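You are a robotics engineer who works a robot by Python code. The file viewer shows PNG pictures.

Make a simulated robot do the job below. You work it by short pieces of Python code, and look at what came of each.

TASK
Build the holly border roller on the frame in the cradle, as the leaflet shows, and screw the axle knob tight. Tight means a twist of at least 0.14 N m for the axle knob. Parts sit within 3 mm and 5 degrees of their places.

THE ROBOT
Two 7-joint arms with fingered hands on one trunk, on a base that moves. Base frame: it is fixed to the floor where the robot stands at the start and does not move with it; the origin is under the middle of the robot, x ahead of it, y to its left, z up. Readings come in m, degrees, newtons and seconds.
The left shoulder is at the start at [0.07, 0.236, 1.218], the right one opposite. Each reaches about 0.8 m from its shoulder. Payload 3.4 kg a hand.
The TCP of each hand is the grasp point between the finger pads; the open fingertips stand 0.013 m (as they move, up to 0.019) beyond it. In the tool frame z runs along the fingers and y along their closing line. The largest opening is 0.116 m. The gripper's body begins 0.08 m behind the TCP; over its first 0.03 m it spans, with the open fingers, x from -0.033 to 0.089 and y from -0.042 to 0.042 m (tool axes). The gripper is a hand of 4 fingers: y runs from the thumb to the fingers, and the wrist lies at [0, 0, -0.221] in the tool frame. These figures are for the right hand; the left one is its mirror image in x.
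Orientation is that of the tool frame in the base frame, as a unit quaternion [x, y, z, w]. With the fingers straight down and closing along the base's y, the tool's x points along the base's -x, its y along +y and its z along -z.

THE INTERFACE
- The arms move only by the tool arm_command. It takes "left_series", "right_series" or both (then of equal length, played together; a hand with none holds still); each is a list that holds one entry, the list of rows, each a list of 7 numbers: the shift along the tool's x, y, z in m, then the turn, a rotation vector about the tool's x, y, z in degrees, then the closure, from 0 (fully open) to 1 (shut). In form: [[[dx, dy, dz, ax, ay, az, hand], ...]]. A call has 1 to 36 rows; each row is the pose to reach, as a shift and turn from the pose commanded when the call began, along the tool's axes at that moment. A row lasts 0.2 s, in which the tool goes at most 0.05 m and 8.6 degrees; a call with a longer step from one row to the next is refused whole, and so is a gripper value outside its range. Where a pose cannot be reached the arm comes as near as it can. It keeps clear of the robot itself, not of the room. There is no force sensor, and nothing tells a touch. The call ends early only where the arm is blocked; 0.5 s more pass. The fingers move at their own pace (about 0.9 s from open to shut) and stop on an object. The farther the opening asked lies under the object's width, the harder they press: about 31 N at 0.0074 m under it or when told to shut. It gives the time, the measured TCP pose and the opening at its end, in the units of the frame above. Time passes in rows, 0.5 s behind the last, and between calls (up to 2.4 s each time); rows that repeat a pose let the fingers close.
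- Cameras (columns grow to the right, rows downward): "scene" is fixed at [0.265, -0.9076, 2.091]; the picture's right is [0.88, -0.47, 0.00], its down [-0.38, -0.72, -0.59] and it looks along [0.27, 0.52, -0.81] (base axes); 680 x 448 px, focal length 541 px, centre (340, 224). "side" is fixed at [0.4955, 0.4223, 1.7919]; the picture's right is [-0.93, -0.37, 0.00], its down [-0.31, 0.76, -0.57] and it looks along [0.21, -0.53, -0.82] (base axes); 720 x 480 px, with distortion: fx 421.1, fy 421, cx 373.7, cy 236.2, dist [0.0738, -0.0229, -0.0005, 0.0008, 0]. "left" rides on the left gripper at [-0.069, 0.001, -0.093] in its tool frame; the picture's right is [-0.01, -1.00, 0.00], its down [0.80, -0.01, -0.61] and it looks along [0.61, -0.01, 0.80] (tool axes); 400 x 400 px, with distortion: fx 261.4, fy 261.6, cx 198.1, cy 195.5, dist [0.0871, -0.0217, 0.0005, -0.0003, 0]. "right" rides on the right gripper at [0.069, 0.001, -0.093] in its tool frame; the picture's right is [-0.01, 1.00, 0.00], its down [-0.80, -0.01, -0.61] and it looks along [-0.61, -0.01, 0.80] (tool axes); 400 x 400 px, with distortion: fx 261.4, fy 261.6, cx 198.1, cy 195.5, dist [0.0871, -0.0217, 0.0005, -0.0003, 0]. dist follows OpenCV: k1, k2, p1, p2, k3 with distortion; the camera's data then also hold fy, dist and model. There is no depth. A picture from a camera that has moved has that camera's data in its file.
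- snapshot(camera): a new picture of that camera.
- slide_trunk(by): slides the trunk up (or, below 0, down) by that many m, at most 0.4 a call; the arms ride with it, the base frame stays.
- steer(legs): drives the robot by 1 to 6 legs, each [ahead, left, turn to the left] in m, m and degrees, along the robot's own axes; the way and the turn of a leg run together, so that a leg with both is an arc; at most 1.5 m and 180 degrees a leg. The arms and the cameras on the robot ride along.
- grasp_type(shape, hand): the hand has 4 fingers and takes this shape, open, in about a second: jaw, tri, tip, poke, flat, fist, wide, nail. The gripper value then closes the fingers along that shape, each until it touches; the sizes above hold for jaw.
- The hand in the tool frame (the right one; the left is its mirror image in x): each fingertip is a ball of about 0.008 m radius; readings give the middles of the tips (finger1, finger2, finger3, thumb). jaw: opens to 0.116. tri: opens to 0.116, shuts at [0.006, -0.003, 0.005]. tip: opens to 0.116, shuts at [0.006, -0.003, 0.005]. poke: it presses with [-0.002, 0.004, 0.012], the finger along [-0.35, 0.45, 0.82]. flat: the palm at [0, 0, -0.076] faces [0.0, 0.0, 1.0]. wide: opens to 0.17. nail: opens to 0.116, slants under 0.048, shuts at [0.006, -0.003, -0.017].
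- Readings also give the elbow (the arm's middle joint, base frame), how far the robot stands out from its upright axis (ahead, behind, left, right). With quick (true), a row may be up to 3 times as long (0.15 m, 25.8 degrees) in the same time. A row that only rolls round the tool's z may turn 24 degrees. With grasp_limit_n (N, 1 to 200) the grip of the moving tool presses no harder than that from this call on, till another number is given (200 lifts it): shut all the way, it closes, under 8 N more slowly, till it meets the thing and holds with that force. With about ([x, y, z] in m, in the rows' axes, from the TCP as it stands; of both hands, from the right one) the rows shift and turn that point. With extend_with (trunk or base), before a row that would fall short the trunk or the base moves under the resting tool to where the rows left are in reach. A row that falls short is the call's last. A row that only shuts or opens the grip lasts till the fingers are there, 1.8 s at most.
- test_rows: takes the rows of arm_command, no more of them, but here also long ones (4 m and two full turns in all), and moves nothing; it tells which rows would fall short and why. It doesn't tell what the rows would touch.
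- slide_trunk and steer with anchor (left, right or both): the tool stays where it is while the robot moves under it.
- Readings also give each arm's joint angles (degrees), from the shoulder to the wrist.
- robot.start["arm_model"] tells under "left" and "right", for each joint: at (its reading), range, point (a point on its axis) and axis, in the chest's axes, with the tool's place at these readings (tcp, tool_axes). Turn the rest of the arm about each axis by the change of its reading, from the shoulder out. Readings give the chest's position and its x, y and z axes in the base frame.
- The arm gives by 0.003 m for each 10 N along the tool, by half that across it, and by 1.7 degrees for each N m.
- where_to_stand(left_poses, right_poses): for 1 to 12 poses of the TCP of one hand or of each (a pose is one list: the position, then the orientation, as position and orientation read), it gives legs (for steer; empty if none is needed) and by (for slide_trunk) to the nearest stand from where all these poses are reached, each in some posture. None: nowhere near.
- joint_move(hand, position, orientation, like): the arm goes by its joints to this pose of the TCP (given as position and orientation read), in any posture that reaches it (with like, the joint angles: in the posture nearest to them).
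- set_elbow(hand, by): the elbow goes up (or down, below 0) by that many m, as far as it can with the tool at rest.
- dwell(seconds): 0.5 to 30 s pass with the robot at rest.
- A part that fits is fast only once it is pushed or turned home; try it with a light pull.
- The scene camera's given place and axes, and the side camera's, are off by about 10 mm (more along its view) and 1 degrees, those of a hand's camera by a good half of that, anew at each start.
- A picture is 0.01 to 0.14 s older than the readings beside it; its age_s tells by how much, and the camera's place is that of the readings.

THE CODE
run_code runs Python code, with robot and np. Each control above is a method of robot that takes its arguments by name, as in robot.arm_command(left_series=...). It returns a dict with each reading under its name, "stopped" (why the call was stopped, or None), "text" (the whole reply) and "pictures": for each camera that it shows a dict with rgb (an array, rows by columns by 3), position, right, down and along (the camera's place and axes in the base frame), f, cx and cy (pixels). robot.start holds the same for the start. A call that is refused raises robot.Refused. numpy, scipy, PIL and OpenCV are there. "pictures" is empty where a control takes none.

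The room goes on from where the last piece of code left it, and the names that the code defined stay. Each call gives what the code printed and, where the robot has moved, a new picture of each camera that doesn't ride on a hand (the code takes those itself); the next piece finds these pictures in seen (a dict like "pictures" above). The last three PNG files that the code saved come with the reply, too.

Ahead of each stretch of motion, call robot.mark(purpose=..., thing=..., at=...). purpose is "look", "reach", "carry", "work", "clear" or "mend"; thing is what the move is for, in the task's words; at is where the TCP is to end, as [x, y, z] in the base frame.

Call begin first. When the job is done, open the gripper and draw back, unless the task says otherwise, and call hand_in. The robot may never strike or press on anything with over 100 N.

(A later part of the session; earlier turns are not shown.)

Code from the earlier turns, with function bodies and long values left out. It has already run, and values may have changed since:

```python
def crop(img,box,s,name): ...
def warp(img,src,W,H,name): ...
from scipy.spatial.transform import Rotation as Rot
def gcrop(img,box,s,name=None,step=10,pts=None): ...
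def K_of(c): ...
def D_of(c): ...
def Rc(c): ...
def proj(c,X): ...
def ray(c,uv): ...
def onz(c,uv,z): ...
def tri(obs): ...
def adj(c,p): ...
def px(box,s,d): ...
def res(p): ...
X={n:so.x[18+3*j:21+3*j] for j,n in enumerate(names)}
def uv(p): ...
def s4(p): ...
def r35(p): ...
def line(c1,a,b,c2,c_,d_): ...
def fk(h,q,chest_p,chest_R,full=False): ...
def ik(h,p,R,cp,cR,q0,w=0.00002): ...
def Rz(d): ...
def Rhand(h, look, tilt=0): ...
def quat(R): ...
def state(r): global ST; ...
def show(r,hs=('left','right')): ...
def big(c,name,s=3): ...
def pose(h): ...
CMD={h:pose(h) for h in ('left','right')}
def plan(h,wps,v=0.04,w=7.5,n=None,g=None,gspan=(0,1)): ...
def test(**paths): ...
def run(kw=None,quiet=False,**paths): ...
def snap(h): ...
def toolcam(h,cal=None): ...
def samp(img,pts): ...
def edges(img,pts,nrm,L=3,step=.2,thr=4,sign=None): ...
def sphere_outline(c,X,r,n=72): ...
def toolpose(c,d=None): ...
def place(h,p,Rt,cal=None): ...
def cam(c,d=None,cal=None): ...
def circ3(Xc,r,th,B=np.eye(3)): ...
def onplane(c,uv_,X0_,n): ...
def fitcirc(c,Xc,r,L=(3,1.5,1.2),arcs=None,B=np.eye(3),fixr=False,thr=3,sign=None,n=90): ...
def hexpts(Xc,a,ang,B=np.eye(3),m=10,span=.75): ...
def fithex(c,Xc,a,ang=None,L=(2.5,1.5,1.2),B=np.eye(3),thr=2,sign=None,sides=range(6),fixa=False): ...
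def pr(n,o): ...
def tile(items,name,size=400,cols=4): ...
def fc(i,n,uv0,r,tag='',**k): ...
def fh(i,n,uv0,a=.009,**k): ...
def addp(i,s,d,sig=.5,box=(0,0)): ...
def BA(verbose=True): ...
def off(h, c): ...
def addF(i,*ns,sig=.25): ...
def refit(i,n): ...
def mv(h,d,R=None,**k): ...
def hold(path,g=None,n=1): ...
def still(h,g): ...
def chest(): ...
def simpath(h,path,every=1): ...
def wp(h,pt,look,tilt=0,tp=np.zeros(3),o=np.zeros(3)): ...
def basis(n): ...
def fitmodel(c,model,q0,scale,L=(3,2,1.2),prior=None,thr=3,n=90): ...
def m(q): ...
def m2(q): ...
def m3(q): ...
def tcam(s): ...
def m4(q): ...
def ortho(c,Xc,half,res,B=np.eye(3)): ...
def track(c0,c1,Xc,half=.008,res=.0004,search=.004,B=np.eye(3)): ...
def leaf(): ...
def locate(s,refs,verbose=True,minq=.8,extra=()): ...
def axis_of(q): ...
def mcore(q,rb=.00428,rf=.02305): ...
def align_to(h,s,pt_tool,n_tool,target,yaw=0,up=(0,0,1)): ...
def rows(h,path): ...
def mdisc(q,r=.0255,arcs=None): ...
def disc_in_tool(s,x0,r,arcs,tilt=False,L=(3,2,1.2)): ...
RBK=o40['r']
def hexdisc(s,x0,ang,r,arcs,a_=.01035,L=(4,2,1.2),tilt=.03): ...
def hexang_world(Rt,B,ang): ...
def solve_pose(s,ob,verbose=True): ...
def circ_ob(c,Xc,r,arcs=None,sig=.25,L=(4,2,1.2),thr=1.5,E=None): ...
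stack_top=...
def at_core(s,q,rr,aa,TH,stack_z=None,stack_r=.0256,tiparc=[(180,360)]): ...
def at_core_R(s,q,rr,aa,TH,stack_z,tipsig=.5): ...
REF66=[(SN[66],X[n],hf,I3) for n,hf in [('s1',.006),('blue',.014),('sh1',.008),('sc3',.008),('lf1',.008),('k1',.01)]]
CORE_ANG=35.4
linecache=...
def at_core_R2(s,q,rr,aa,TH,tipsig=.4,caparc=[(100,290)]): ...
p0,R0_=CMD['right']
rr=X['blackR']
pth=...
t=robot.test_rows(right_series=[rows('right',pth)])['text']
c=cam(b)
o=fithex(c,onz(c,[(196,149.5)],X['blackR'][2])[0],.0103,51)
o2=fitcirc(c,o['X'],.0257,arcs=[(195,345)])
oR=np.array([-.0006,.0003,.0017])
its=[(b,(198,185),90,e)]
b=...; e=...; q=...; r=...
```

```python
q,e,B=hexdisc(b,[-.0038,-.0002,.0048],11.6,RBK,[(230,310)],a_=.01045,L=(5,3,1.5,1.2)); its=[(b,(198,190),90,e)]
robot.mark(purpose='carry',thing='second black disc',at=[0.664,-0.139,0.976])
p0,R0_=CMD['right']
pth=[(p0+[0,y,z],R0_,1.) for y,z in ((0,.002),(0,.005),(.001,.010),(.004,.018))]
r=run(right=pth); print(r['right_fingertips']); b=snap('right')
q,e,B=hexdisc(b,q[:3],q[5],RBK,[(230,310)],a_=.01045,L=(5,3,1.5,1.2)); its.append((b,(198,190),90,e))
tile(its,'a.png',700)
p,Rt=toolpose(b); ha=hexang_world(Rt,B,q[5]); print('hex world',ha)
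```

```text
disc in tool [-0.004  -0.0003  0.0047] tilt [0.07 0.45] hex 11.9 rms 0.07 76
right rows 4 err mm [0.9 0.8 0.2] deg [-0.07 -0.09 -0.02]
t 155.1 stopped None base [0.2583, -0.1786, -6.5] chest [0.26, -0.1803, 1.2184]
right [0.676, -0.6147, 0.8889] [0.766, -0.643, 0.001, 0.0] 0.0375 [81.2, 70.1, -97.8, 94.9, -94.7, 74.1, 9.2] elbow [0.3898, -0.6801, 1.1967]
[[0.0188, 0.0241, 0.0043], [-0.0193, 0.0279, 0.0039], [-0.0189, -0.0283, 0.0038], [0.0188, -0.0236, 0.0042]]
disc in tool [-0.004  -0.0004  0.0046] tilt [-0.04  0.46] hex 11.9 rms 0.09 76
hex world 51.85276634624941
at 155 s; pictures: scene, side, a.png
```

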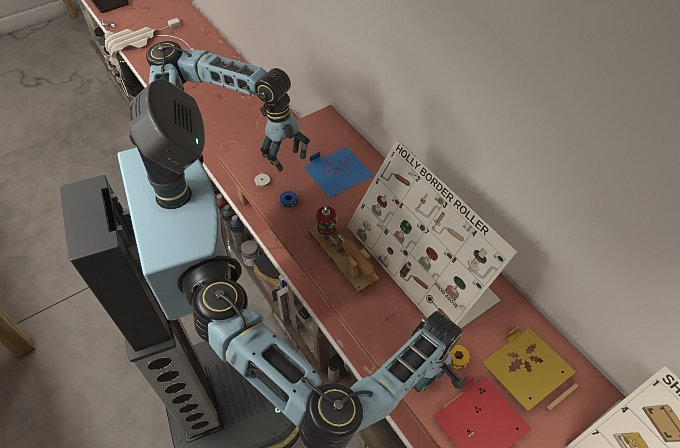

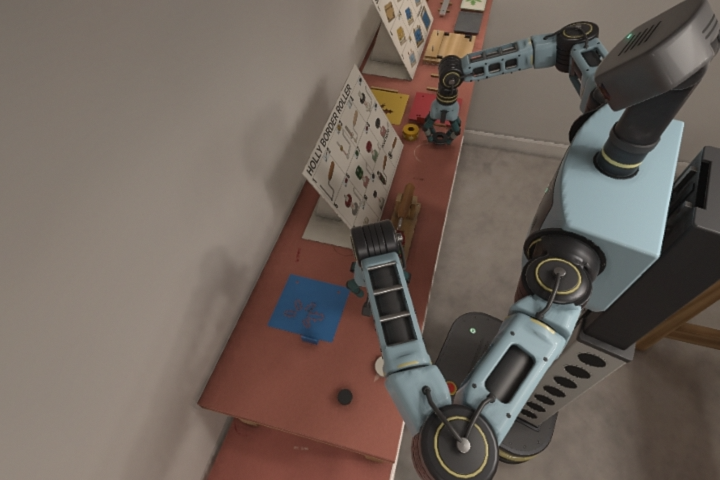

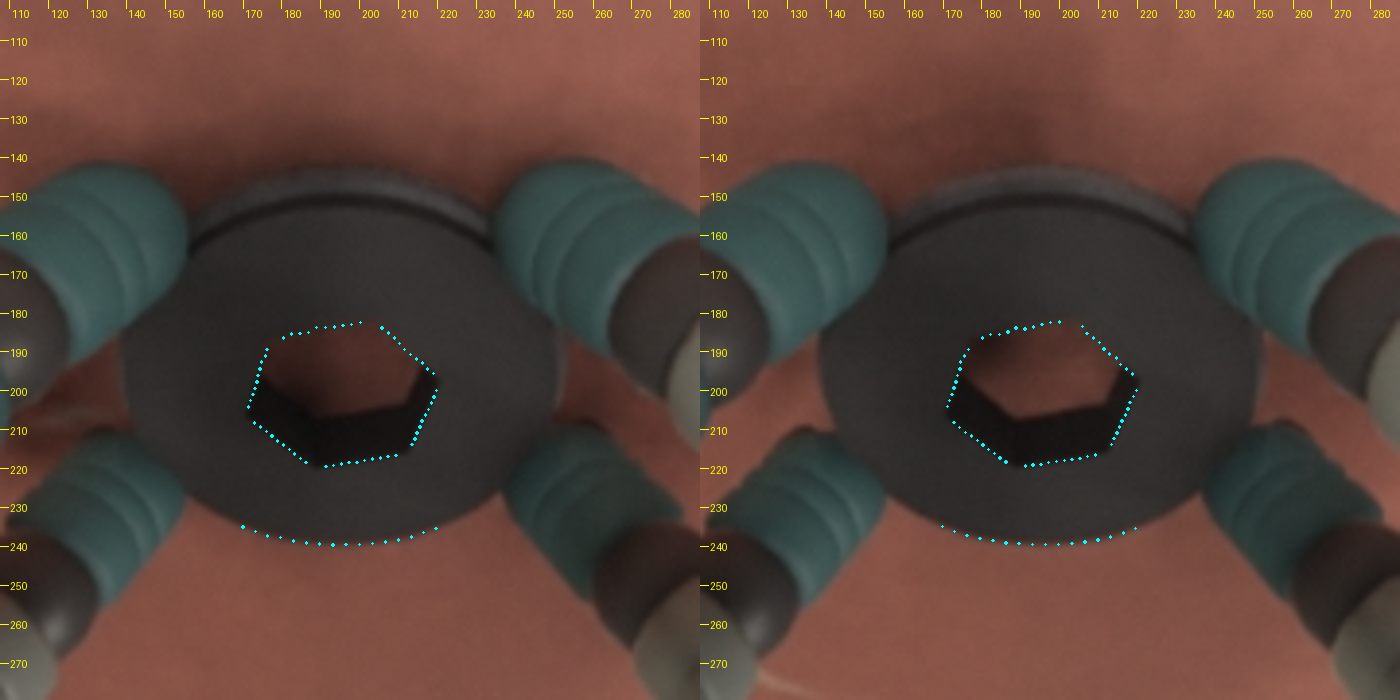

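```python
TH=.009; DB=q[:3]-B[:,2]*TH; ct=X['ctop']; oR=np.array([.0006,.0006,.001])
lk=100+(CORE_ANG+.3-ha); print(lk)
pth=plan('right',[wp('right',[.675,-.585,.915],99,0,DB,oR),wp('right',[.672,-.44,.985],94,0,DB,oR),wp('right',[.667,-.28,1.018],88,0,DB,oR),wp('right',[ct[0],ct[1]-.02,1.018],lk,0,DB,oR),wp('right',[ct[0],ct[1],1.008],lk,0,DB,oR)],v=.035)
pth+=[wp('right',[ct[0],ct[1],z],lk,0,DB,oR)+(1.,) for z in (1.0,.989,.981,.977)]
t=robot.test_rows(right_series=[rows('right',pth)])['text']; print(len(pth),t)
print(np.array([p_+R_@DB for p_,R_,g in pth]).round(3))
if t.startswith('every'):
    r=run(right=pth); print(r['right_fingertips']); a=snap('left'); b=snap('right'); print(a['id'],b['id'])
    q,B,DB,pts=at_core_R2(b,q,RBK,.01045,TH); locate(a,REF66); c=cam(a); p,Rt=toolpose(b)
    tile([(b,(210,230),120,pts)],'a.png',1100)
    tile([(a,(198,265),45,np.vstack([proj(c,hexpts(p+Rt@q[:3],.01045,35.4)[0])]))],'b.png',900)
```

```text
83.84723365375058
20 every row is in reach
right fingertips at the last pose, as now bent (base frame): [[0.637, -0.16, 0.986], [0.637, -0.122, 0.986], [0.693, -0.128, 0.986], [0.685, -0.165, 0.986]]
[[ 0.675 -0.603  0.891]
 [ 0.674 -0.582  0.917]
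 [ 0.674 -0.556  0.936]
 [ 0.673 -0.526  0.952]
 [ 0.673 -0.493  0.967]
 [ 0.672 -0.459  0.978]
 [ 0.671 -0.426  0.988]
 [ 0.67  -0.393  0.998]
 [ 0.669 -0.36   1.007]
 [ 0.668 -0.326  1.013]
 [ 0.667 -0.292  1.017]
 [ 0.666 -0.257  1.017]
 [ 0.665 -0.223  1.017]
 [ 0.664 -0.188  1.017]
 [ 0.664 -0.155  1.016]
 [ 0.664 -0.14   1.007]
 [ 0.664 -0.14   0.999]
 [ 0.664 -0.14   0.988]
 [ 0.664 -0.14   0.98 ]
 [ 0.664 -0.14   0.976]]
right rows 20 err mm [1.  0.4 0.3] deg [-0.08  0.09  0.15]
t 160.1 stopped None base [0.2583, -0.1786, -6.5] chest [0.261, -0.1795, 1.222]
right [0.664, -0.1434, 0.9899] [-0.669, 0.743, 0.0, -0.001] 0.0365 [91.0, 2.3, -92.6, 88.0, -89.0, 87.5, 85.1] elbow [0.5747, -0.4346, 1.2252]
[[0.0188, 0.0241, 0.0043], [-0.0193, 0.0279, 0.0039], [-0.0189, -0.0283, 0.0038], [0.0188, -0.0236, 0.0042]]
95 96
  r 0.00319 rms 0.05 shift [-0.3  0.4  0. ]
  r 0.02357 rms 0.07 shift [-0.8  1.1  0. ]
  r 0.01393 rms 0.05 shift [0.3 3.2 0. ]
pose fix [ 0.37 -0.07 -0.44] [-0.03  0.    0.01] res [[-0.05, 0.03], [-0.19, 0.03], [0.36, -0.53]]
disc in tool [-0.0035 -0.0005  0.0042] tilt [0.3  0.38] hex 11.4 rms 0.1 73
disc bottom - core top [-0.1132 -0.3861  4.5452] hex 35.41160199782776 normal [-0.0035  0.0092  1.    ]
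locate 5 of 6 [ 0.4  -0.1   0.22] [ 0.   -0.   -0.01] res [[0.12, 0.05], [-0.07, -0.05], [-0.08, 0.21], [-0.07, -0.04], [0.06, -0.09]]
at 160 s; pictures: scene, side, a.png, b.png
```

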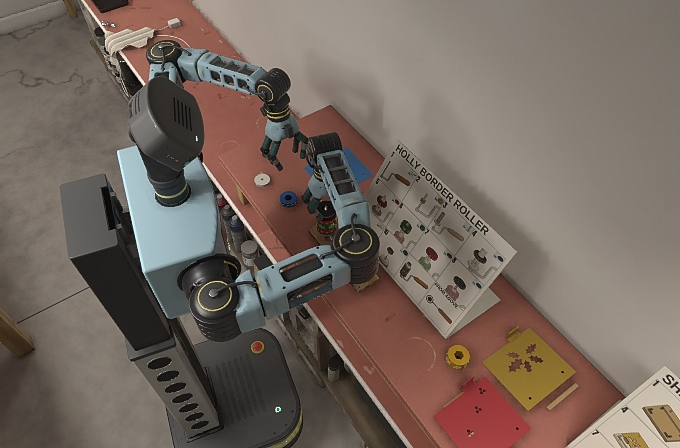

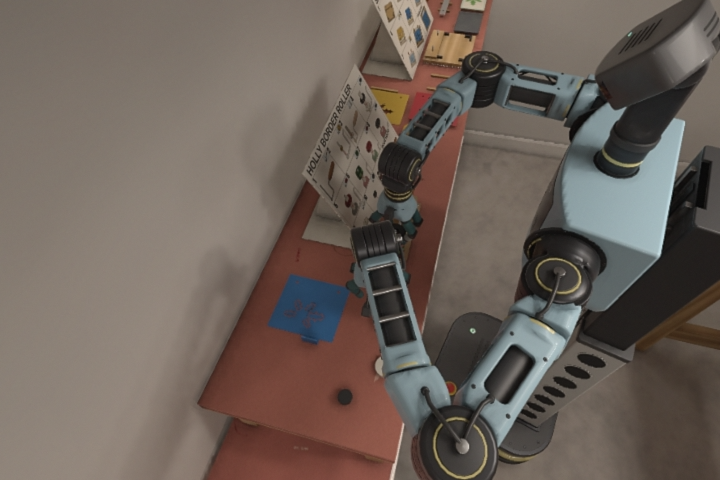

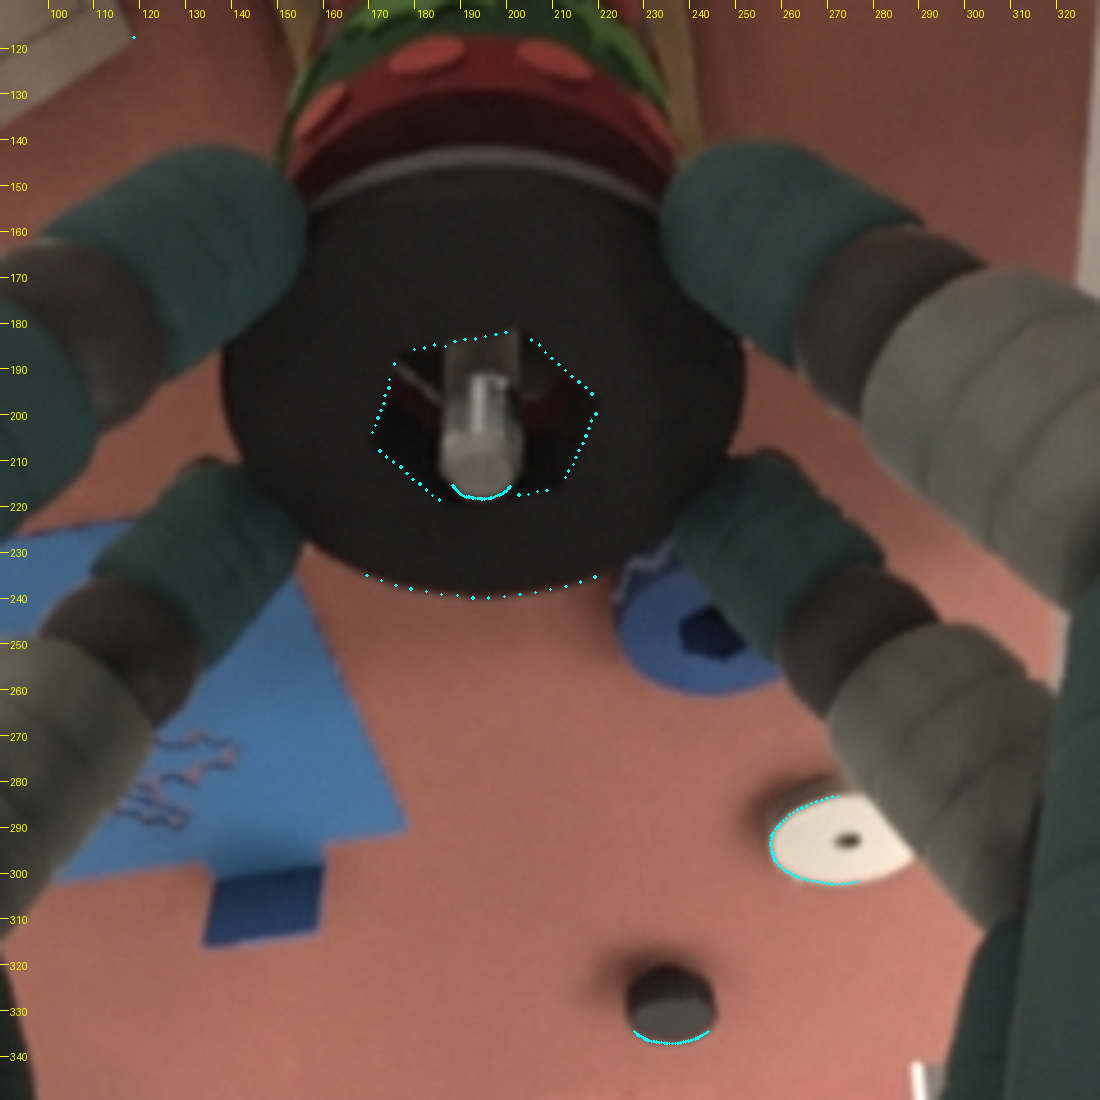

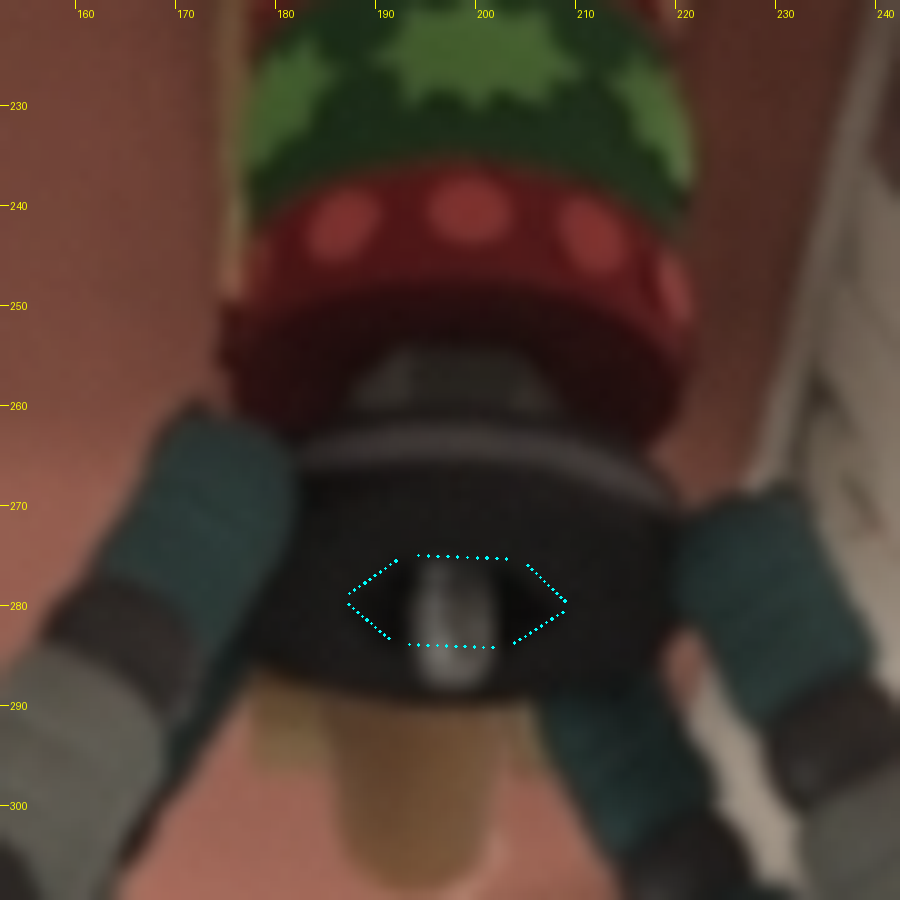

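```python
nn=(B[:,2]+[0,0,-1])/2; nn/=np.linalg.norm(nn)
tg_=align_to('right',b,DB,nn,X['ctop']+[0,0,.003],yaw=.3)
pth=[(tg_[0]+[0,0,-z],tg_[1],1.) for z in (0,.0015,.003,.005,.007)]
r=run(right=pth); print(r['right_fingertips']); a=snap('left'); b=snap('right')
q2,e2,B2=hexdisc(b,q[:3],q[5],RBK,[(230,310)],a_=.01045)
tile([(b,(198,190),90,e),(a,(198,265),45,None)],'a.png',750)
```

```text
right rows 5 err mm [-0.3  0.3  0.8] deg [-0.39  0.01 -0.15]
t 161.4 stopped None base [0.2583, -0.1786, -6.5] chest [0.261, -0.1794, 1.222]
right [0.6628, -0.1432, 0.9819] [-0.669, 0.743, 0.0, -0.001] 0.0368 [90.4, 2.2, -93.2, 87.9, -89.6, 86.8, 85.1] elbow [0.5758, -0.4368, 1.2233]
[[0.0191, 0.0244, 0.0045], [-0.0193, 0.0279, 0.0039], [-0.0189, -0.0283, 0.0038], [0.0188, -0.0236, 0.0042]]
disc in tool [-0.0035 -0.0005  0.0042] tilt [0.38 0.25] hex 12.4 rms 0.09 68
at 161 s; pictures: scene, side, a.png
```

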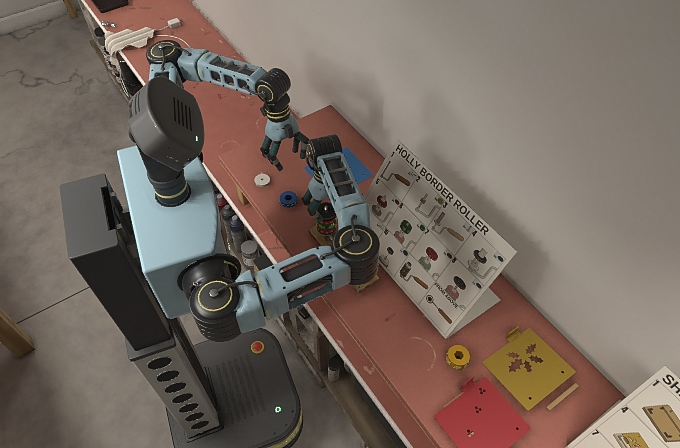

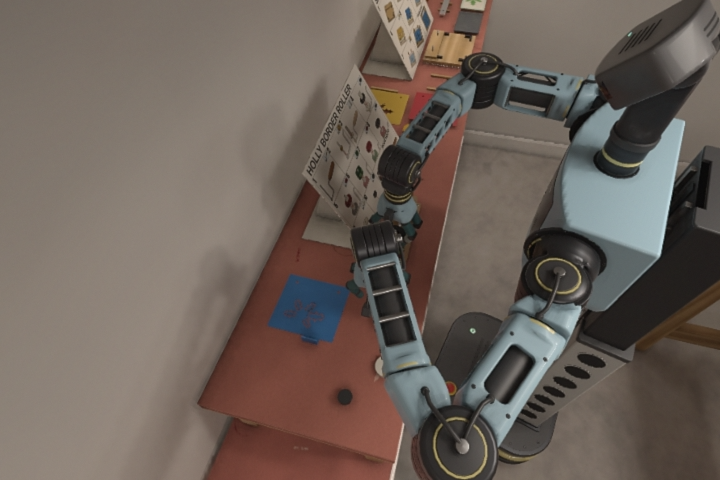

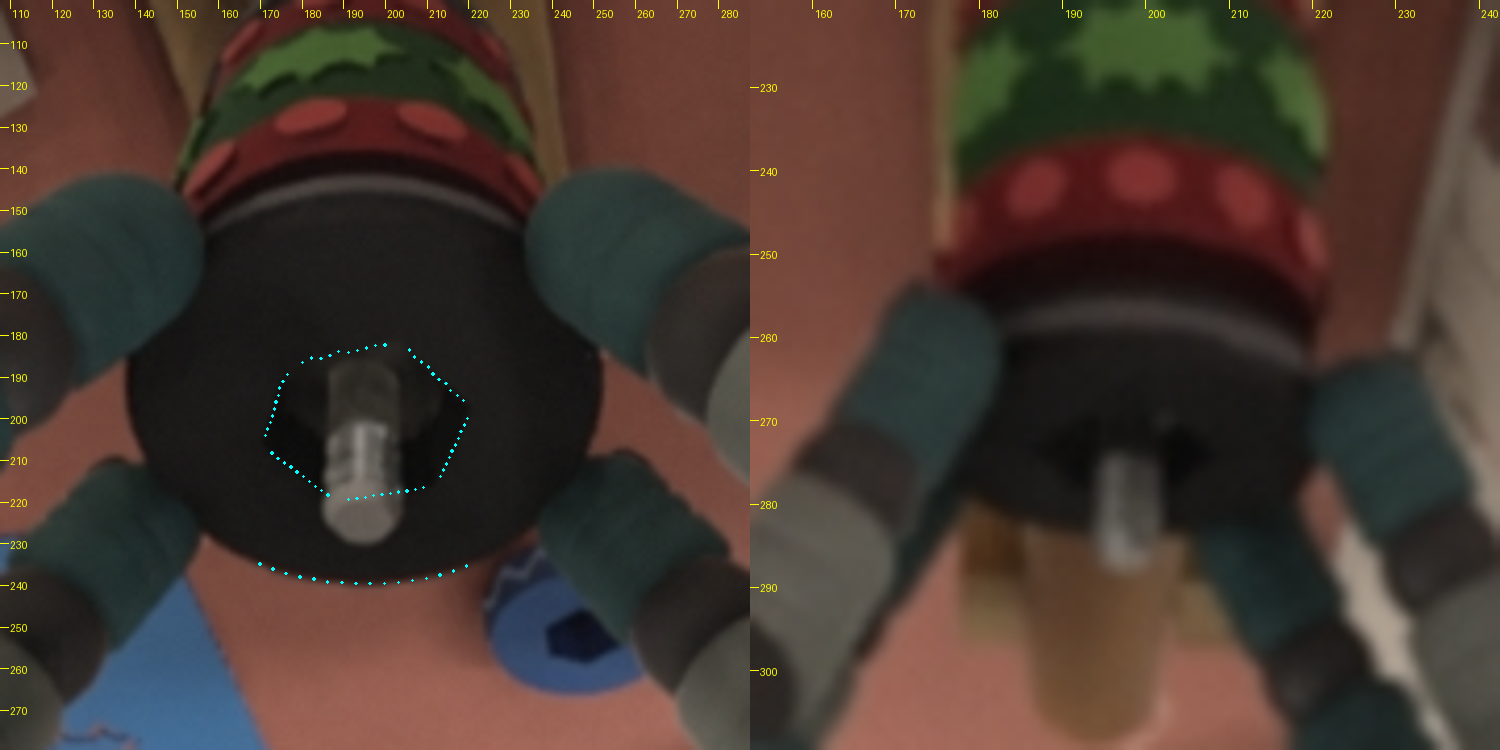

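```python
p0,R0_=CMD['right']
pth=[(p0+[0,0,-z],R0_,1.) for z in (.003,.0055,.007)]
r=run(right=pth); a=snap('left'); b=snap('right')
robot.mark(purpose='clear',thing='second black disc',at=[0.664,-0.143,0.975])
its=[(b,(198,200),110,e),(a,(198,255),50,None)]
if not r['stopped']:
    r=run(right=still('right',.5)); a=snap('left'); b=snap('right'); print(a['id'],b['id']); its+=[(b,(198,200),110,e),(a,(198,255),50,None)]
    locate(a,REF66); q2,e2=stack_top(cam(a),.971,r=.0257,arcs=[(205,245),(295,335)]); its[-1]=(a,(198,255),50,e2)
tile(its,'a.png',650,2)
```

```text
right rows 3 err mm [-0.9 -1.5  1.6] deg [-0.23  0.01 -0.15]
t 162.2 stopped None base [0.2583, -0.1786, -6.5] chest [0.261, -0.1794, 1.2221]
right [0.6622, -0.145, 0.9757] [-0.669, 0.743, 0.001, 0.0] 0.0368 [89.7, 2.3, -93.8, 88.1, -90.2, 86.1, 85.3] elbow [0.576, -0.438, 1.2191]
right rows 1 err mm [-0.5 -0.8  0.6] deg [-0.39  0.01 -0.15]
t 163.3 stopped None base [0.2583, -0.1786, -6.5] chest [0.261, -0.1794, 1.222]
right [0.6626, -0.1443, 0.9747] [-0.669, 0.743, 0.0, -0.001] 0.0581 [89.7, 2.3, -93.9, 88.1, -90.3, 86.0, 85.3] elbow [0.5748, -0.4385, 1.2152]
101 102
locate 5 of 6 [ 0.45 -0.14  0.27] [ 0.   -0.   -0.01] res [[0.09, 0.07], [-0.06, -0.07], [-0.07, 0.19], [-0.07, -0.05], [0.09, -0.06]]
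stack top [ 0.6635 -0.1394  0.9721] 0.0806973374539726
at 163 s; pictures: scene, side, a.png
```

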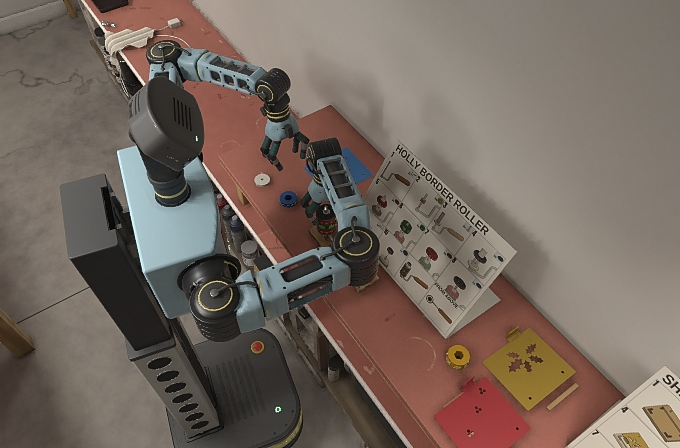

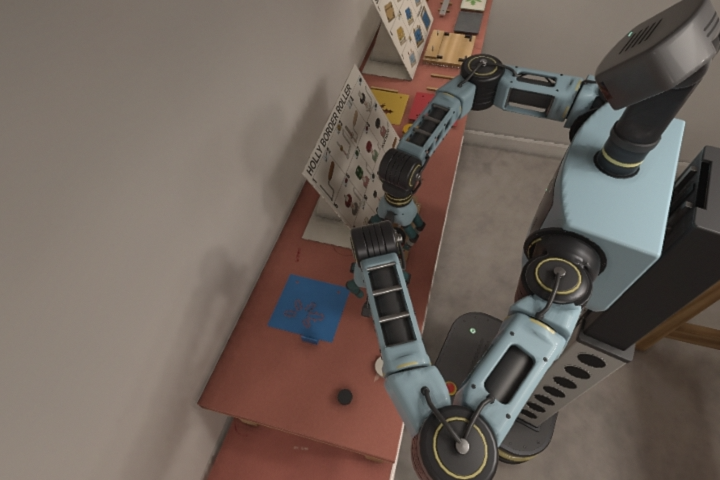

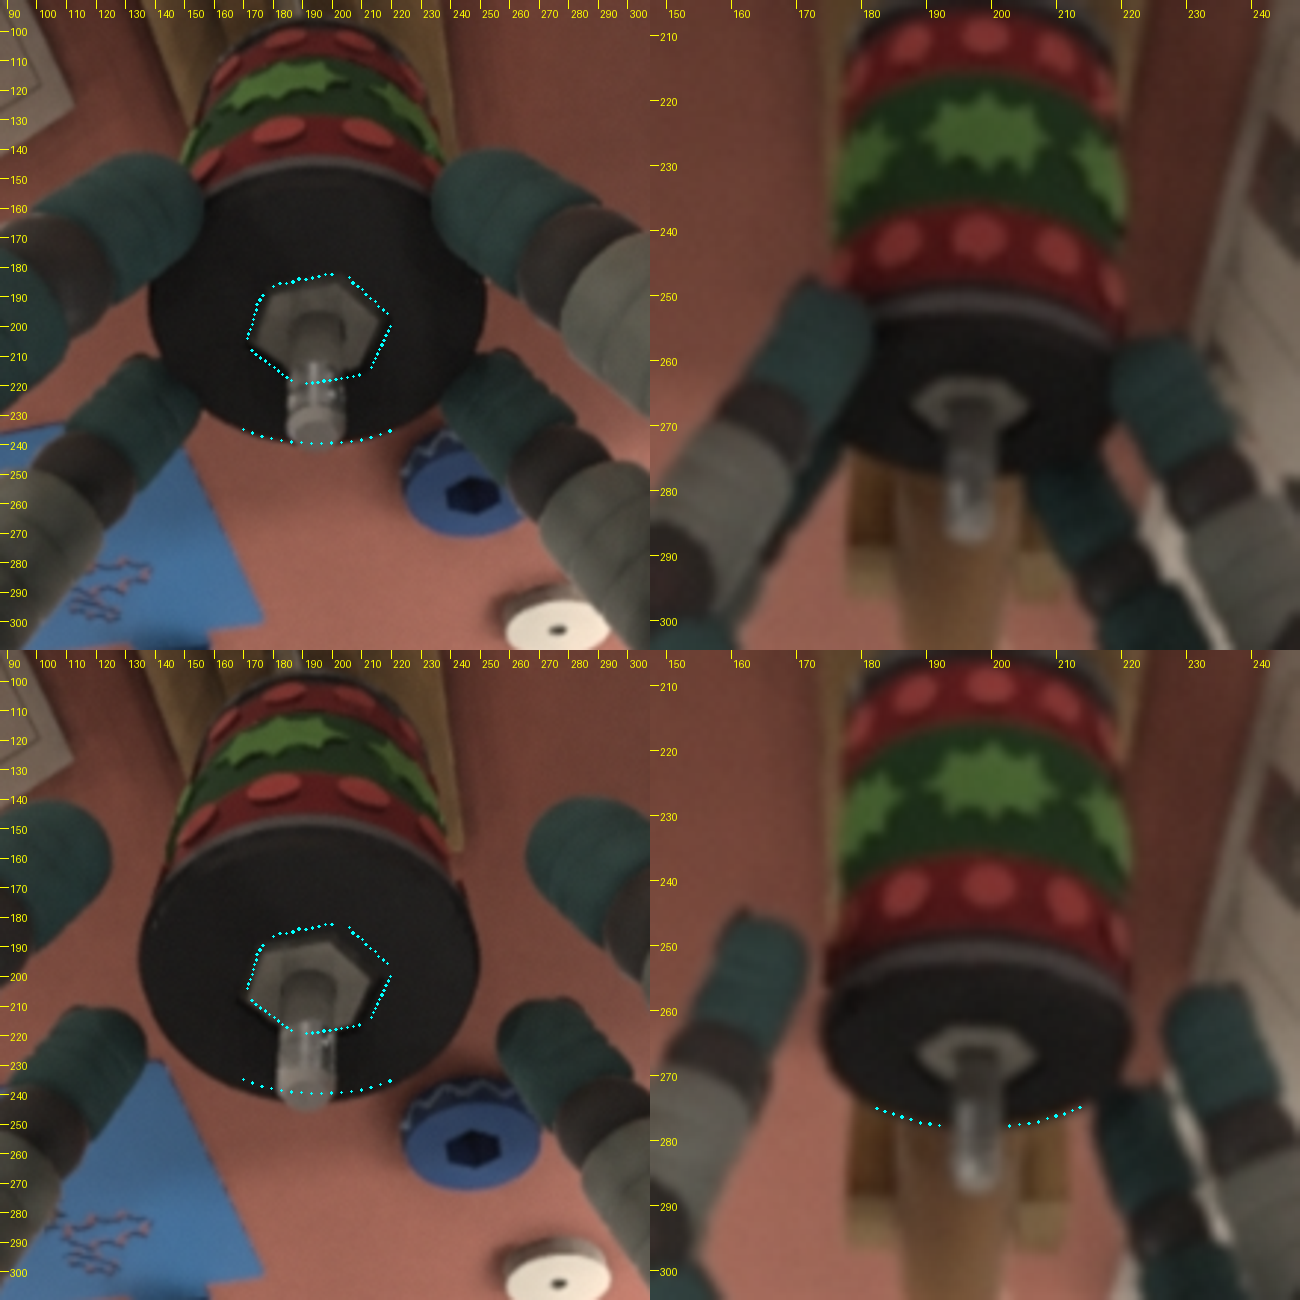

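```python
p0,R0_=CMD['right']; cp_=X['cap']
pthL=plan('left',[wp('left',[.625,.085,.985],278,-5),wp('left',[.597,.122,.935],278,0),wp('left',[cp_[0],cp_[1],.912],278,0)],v=.03,g=.52)
pthR=plan('right',[(p0+[0,-.002,.036],R0_),(p0+[-.008,-.06,.055],R0_),wp('right',[.625,-.315,1.03],75,-10)],v=.035)
full=pthL+[wp('left',[cp_[0],cp_[1],.872],278,0)+(.52,)]
print(len(pthL),len(pthR)); print(robot.test_rows(left_series=[rows('left',full)])['text']); simpath('left',full,2)
print(robot.test_rows(right_series=[rows('right',pthR)])['text'])
print(ST['left_joint angles'],ST['left_elbow'])
```

```text
7 8
every row is in reach
left fingertips at the last pose, as now bent (base frame): [[0.545, 0.146, 0.87], [0.551, 0.108, 0.869], [0.622, 0.118, 0.869], [0.617, 0.156, 0.869]]
0 [ 82.  86. -78. 134. -84.  85.  63.] 0.0 elbow [0.434 0.311 1.22 ] wrist [0.633 0.081 1.236]
2 [ 78.  92. -82. 135. -90.  83.  58.] 0.0 elbow [0.405 0.318 1.221] wrist [0.622 0.104 1.205]
4 [ 73.  97. -86. 138. -98.  79.  56.] 0.0 elbow [0.381 0.322 1.225] wrist [0.602 0.12  1.167]
6 [  69.  100.  -91.  138. -104.   73.   55.] 0.0 elbow [0.369 0.322 1.227] wrist [0.587 0.131 1.133]
7 [  65.   96.  -95.  134. -110.   67.   57.] 0.0 elbow [0.385 0.321 1.219] wrist [0.587 0.131 1.093]
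every row is in reach
right fingertips at the last pose, as now bent (base frame): [[0.585, -0.323, 1.023], [0.594, -0.287, 1.028], [0.667, -0.306, 1.029], [0.656, -0.342, 1.022]]
[82.7, 84.6, -77.2, 134.3, -82.5, 85.5, 64.2] [0.437, 0.3096, 1.2247]
at 163 s; pictures: scene, side
```

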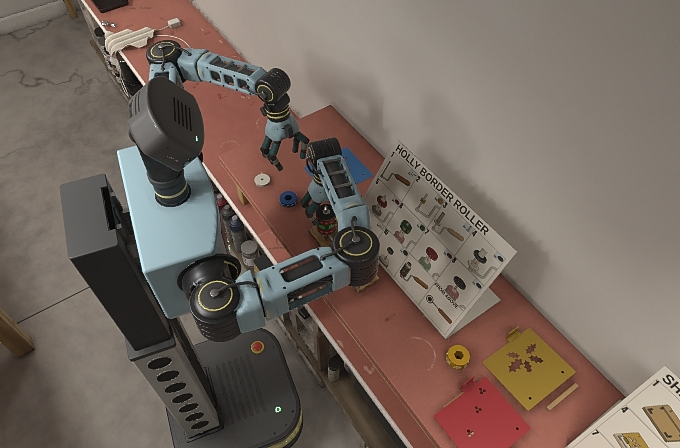

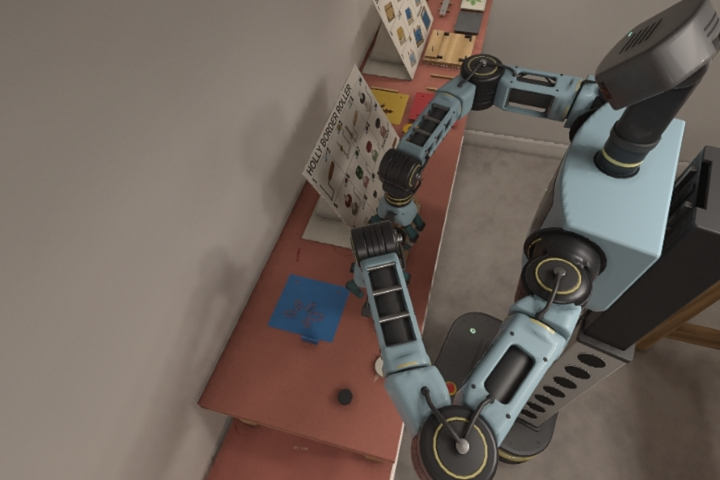

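```python
robot.mark(purpose='reach',thing='white cap',at=[0.587,0.131,0.873])
r=run(left=pthL,right=pthR); a=snap('left'); b=snap('right'); print(a['id'],b['id']); big(a,'a.png',2.5); big(b,'b.png',2.5)
c=cam(a); o=fitcirc(c,X['cap'],.0232,arcs=[(190,350)],L=(6,3,1.2)); pr('rim',o); o2=fitcirc(c,o['X'],.0041,L=(3,1.5,1.2)); pr('hole',o2); print(off('left',a))
tile([(a,proj(c,o['X'])[0],60,np.vstack([o['e'],o2['e']]))],'c.png',800)
```

```text
left rows 8 err mm [-4.9  1.   3.4] deg [ 0.    0.   -0.13]
right rows 8 err mm [-1.9  0.8 -0.5] deg [ 0.12 -0.16 -0.1 ]
t 165.4 stopped None base [0.2583, -0.1786, -6.5] chest [0.2602, -0.1798, 1.2167]
left [0.5818, 0.1317, 0.9154] [0.754, -0.657, 0.0, 0.0] 0.0558 [70.7, 101.9, -90.7, 139.5, -102.7, 74.2, 53.8] elbow [0.3593, 0.3201, 1.2241]
right [0.6231, -0.3142, 1.0295] [-0.606, 0.791, 0.053, 0.071] 0.0578 [91.5, 47.7, -85.1, 124.4, -85.1, 84.1, 85.3] elbow [0.4837, -0.6277, 1.2235]
103 104
rim {'X': array([0.586 , 0.1317, 0.8684]), 'r': np.float64(0.0232), 'uv': array([205.6252, 148.1894]), 'rms': np.float64(0.0558), 'n': np.int64(40)}
hole {'X': array([0.586 , 0.1316, 0.8684]), 'r': np.float64(0.0041), 'uv': array([205.5982, 148.392 ]), 'rms': np.float64(0.042), 'n': np.int64(90)}
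[-0.005   0.002   0.0025]
at 165 s; pictures: scene, side, a.png, b.png, c.png
```

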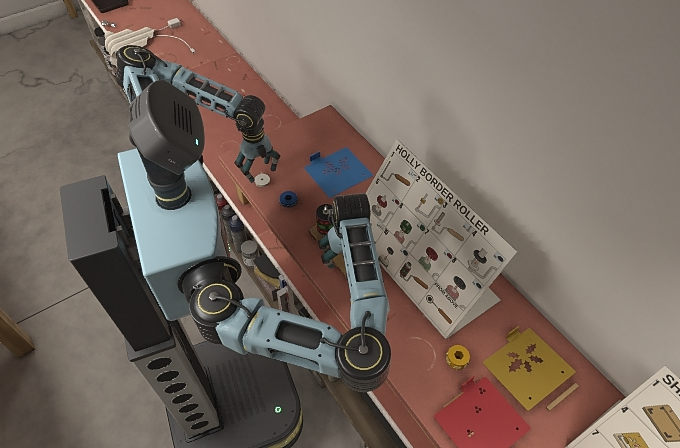

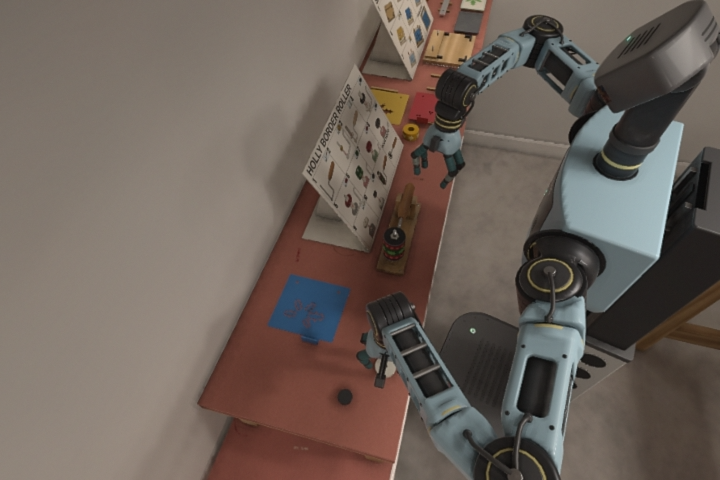

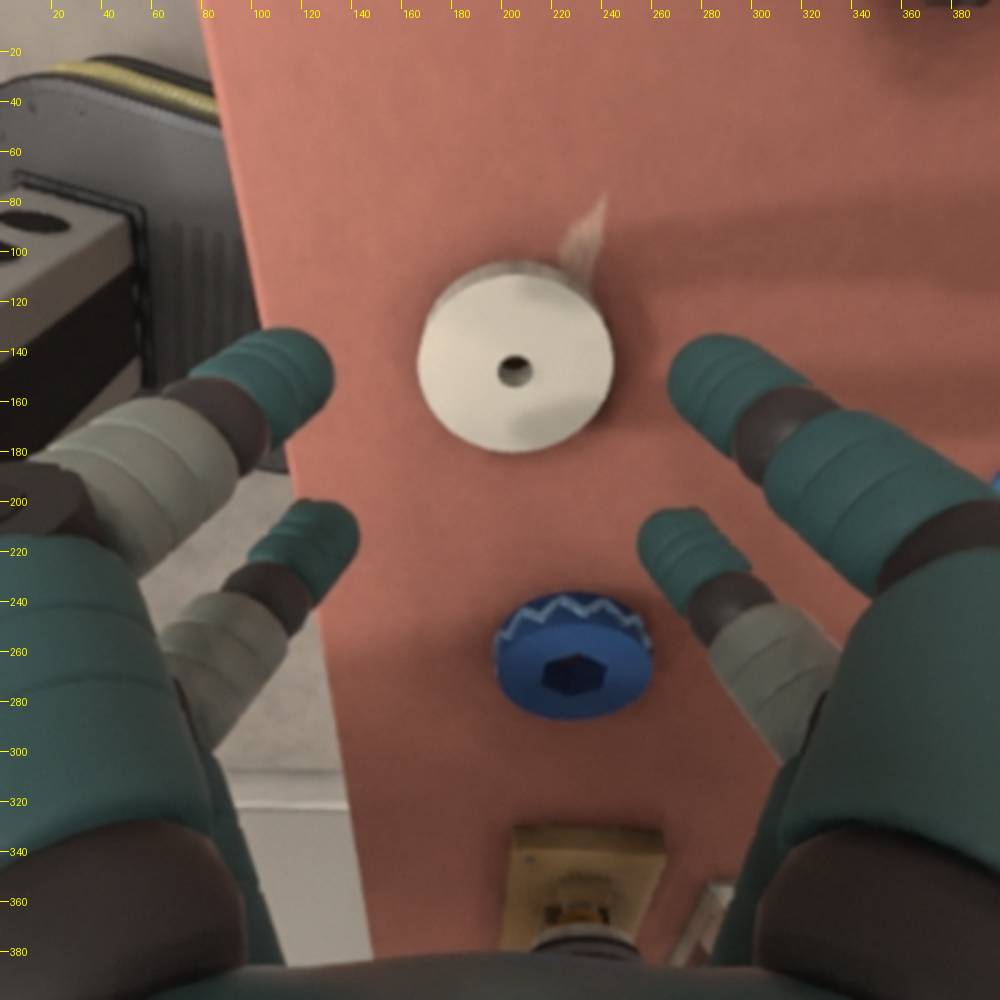

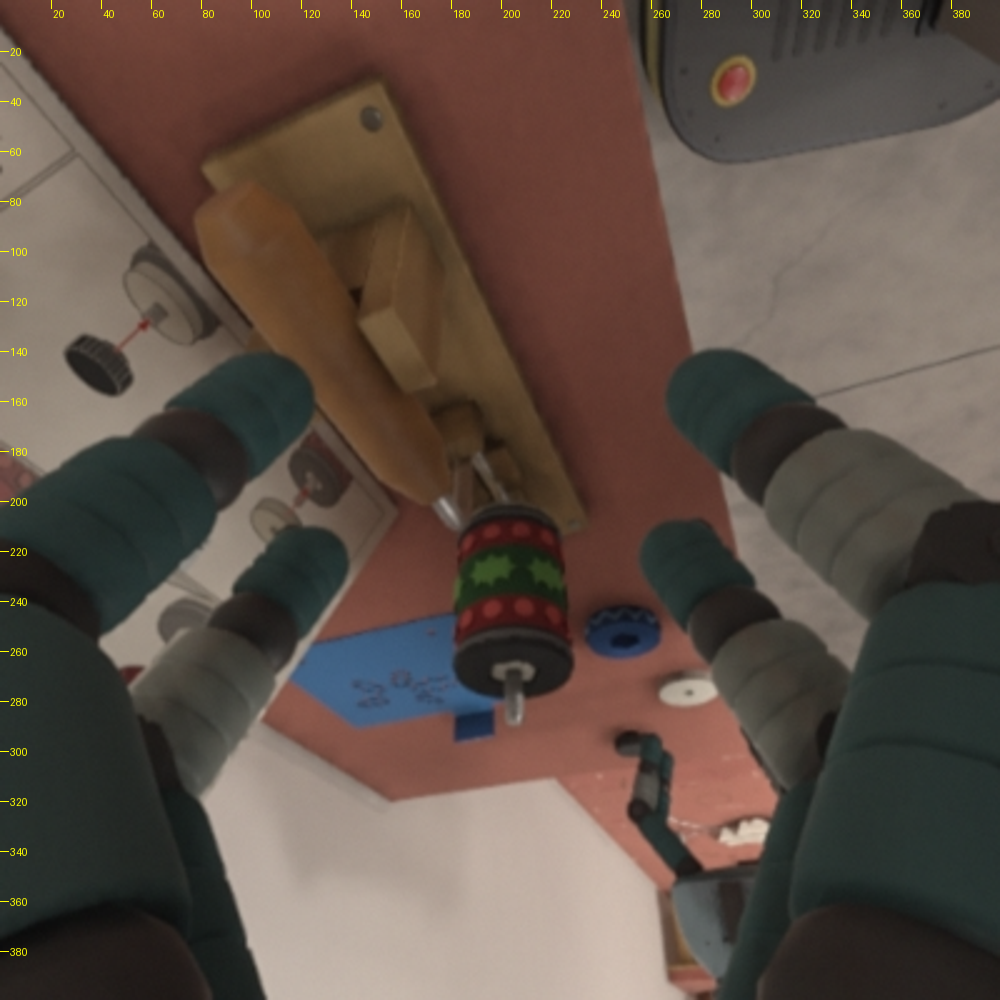

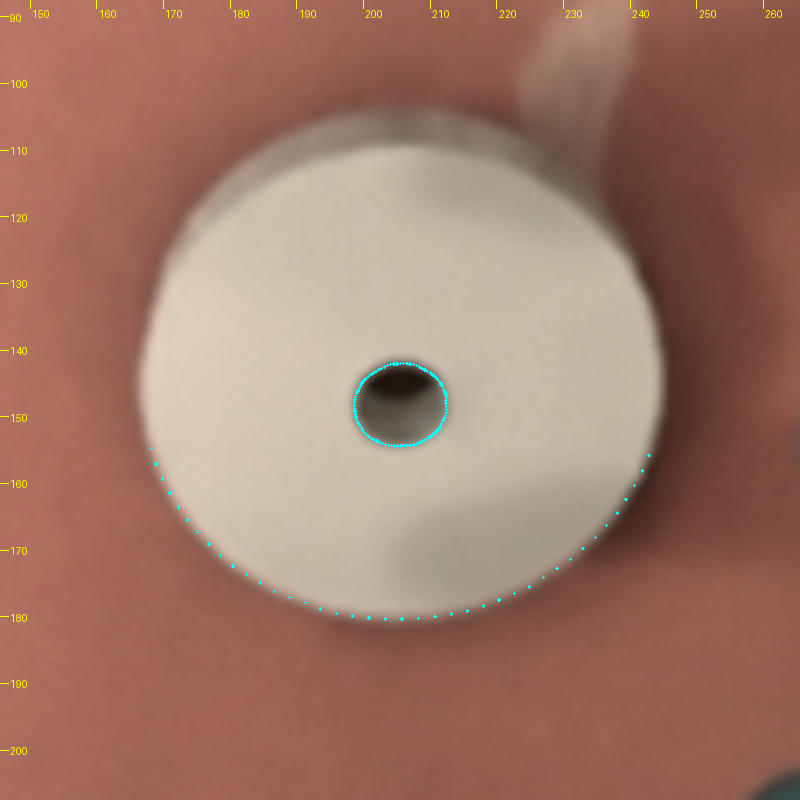

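```python
def capfit(s,x0,arcs=[(0,360)],L=(4,2,1.2),tilt=.03):
    c=tcam(s)
    def Bof(q): return Rot.from_rotvec([q[3],q[4],0]).as_matrix()@np.diag([1.,-1,-1])
    q,sd_,e,rm=fitmodel(c,lambda q:[(q[:3],.0232,Bof(q),arcs),(q[:3],.0041,Bof(q),[(0,359.9)])],np.r_[x0,0,0],[1e-3]*3+[.02]*2,L=L,thr=1.5,prior=lambda q:.3*q[3:]/tilt)
    print('cap in tool',q[:3],'tilt',np.degrees(q[3:]).round(2),'rms',round(rm,2),len(e)); return q,e,Bof(q)
p,Rt=toolpose(a); q,e,B=capfit(a,Rt.T@(o['X']-p),[(0,359.9)],tilt=.01)
d=Rt@(q[:3]-[0,0,.0038]); print(d)
r=run(left=mv('left',d,v=.016,g=.5)); print(r['left_fingertips']); a=snap('left')
q,e,B=capfit(a,[0,0,.0042],[(0,359.9)],L=(6,3,1.5,1.2)); its=[(a,(200,180),90,e)]
if np.linalg.norm(q[:2])<.0015 and q[2]<.0048:
    r=run(left=still('left',1.)*9,kw=dict(grasp_limit_n=7)); print(r['left_fingertips']); a=snap('left')
    q,e,B=capfit(a,q[:3],[(235,305),(60,120)],L=(7,4,2,1.2)); its.append((a,(200,180),90,e))
tile(its,'a.png',700)
```

```text
cap in tool [ 0.0016 -0.004   0.046 ] tilt [-0.18 -0.51] rms 0.06 179
[ 0.0042 -0.001  -0.0422]
left rows 4 err mm [-3.8  1.6  2.7] deg [ 0.    0.   -0.13]
t 166.7 stopped None base [0.2583, -0.1786, -6.5] chest [0.26, -0.1797, 1.2169]
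left [0.5872, 0.1312, 0.8725] [0.754, -0.657, 0.0, 0.0] 0.0572 [66.1, 97.2, -94.5, 135.2, -108.8, 68.2, 56.0] elbow [0.3763, 0.3207, 1.2162]
[[-0.0191, 0.0366, 0.0035], [0.0198, 0.0369, 0.0037], [0.0182, -0.038, 0.0037], [-0.0188, -0.0365, 0.0054]]
cap in tool [ 0.0003 -0.0002  0.0044] tilt [-0.09 -0.51] rms 0.16 180
left rows 9 err mm [-4.1  1.4  3. ] deg [0.08 0.09 0.03]
t 169.2 stopped None base [0.2583, -0.1786, -6.5] chest [0.26, -0.18, 1.2167]
left [0.5869, 0.131, 0.8728] [0.755, -0.656, -0.001, 0.0] 0.0278 [66.1, 97.1, -94.5, 135.2, -108.8, 68.5, 56.2] elbow [0.3763, 0.3207, 1.2162]
[[-0.0183, 0.0236, 0.0041], [0.019, 0.0256, 0.0041], [0.0189, -0.0195, 0.0045], [-0.0188, -0.0181, 0.0026]]
cap in tool [-0.0001  0.0024  0.0026] tilt [ 0.08 -2.27] rms 0.13 118
at 169 s; pictures: scene, side, a.png
```

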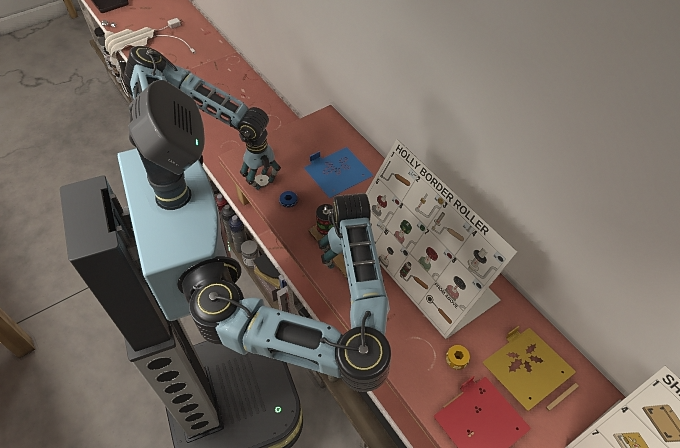

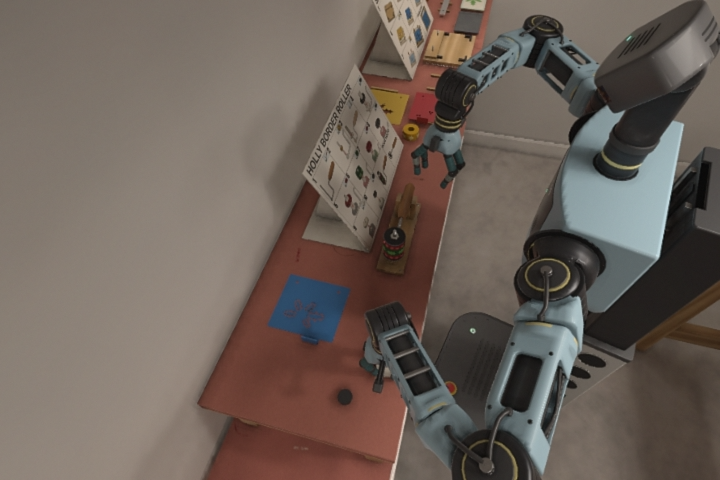

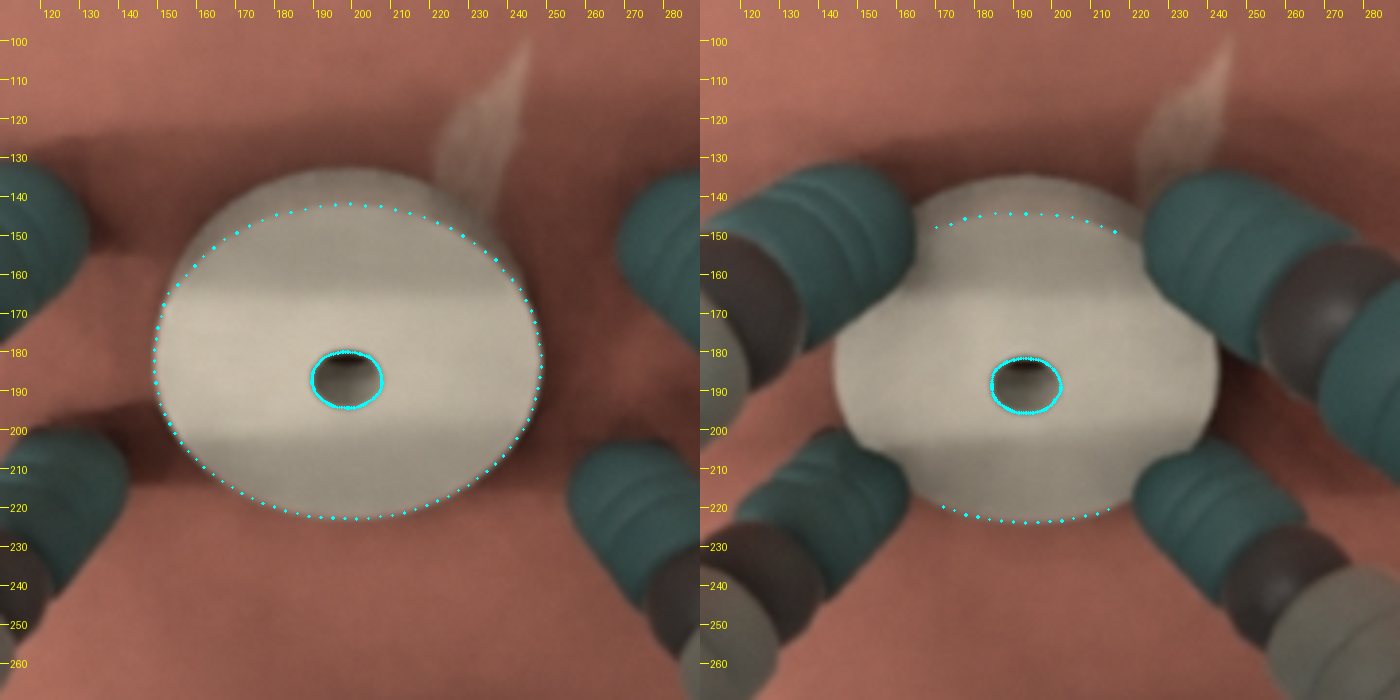

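```python
CARC=[(240,300),(65,115),(165,200),(340,365)]
q,e,B=capfit(a,[.001,.0024,.0042],CARC); its=[(a,(195,182),70,e)]
robot.mark(purpose='carry',thing='white cap',at=[0.664,-0.139,0.985])
p0,R0_=CMD['left']
pth=[(p0+[x,-x*.5,z],R0_,1.) for x,z in ((0,.002),(0,.005),(.001,.010),(.004,.018))]
r=run(left=pth); print(r['left_fingertips']); a=snap('left')
q,e,B=capfit(a,q[:3],CARC); its.append((a,(195,182),70,e))
tile(its,'a.png',700)
```

```text
cap in tool [0.0013 0.0024 0.0046] tilt [-0.06 -0.73] rms 0.18 132
left rows 4 err mm [-3.2  3.2  2.1] deg [ 0.09 -0.08  0.03]
t 170.6 stopped None base [0.2583, -0.1786, -6.5] chest [0.2606, -0.1794, 1.2167]
left [0.5918, 0.1308, 0.8899] [0.755, -0.656, 0.0, -0.001] 0.0293 [67.5, 97.7, -92.0, 136.2, -106.1, 71.2, 55.7] elbow [0.3771, 0.3215, 1.2177]
[[-0.0183, 0.0236, 0.0041], [0.019, 0.0256, 0.0041], [0.0189, -0.0195, 0.0045], [-0.0188, -0.0181, 0.0026]]
cap in tool [0.0015 0.0023 0.0048] tilt [-0.57 -0.85] rms 0.18 132
at 171 s; pictures: scene, side, a.png
```

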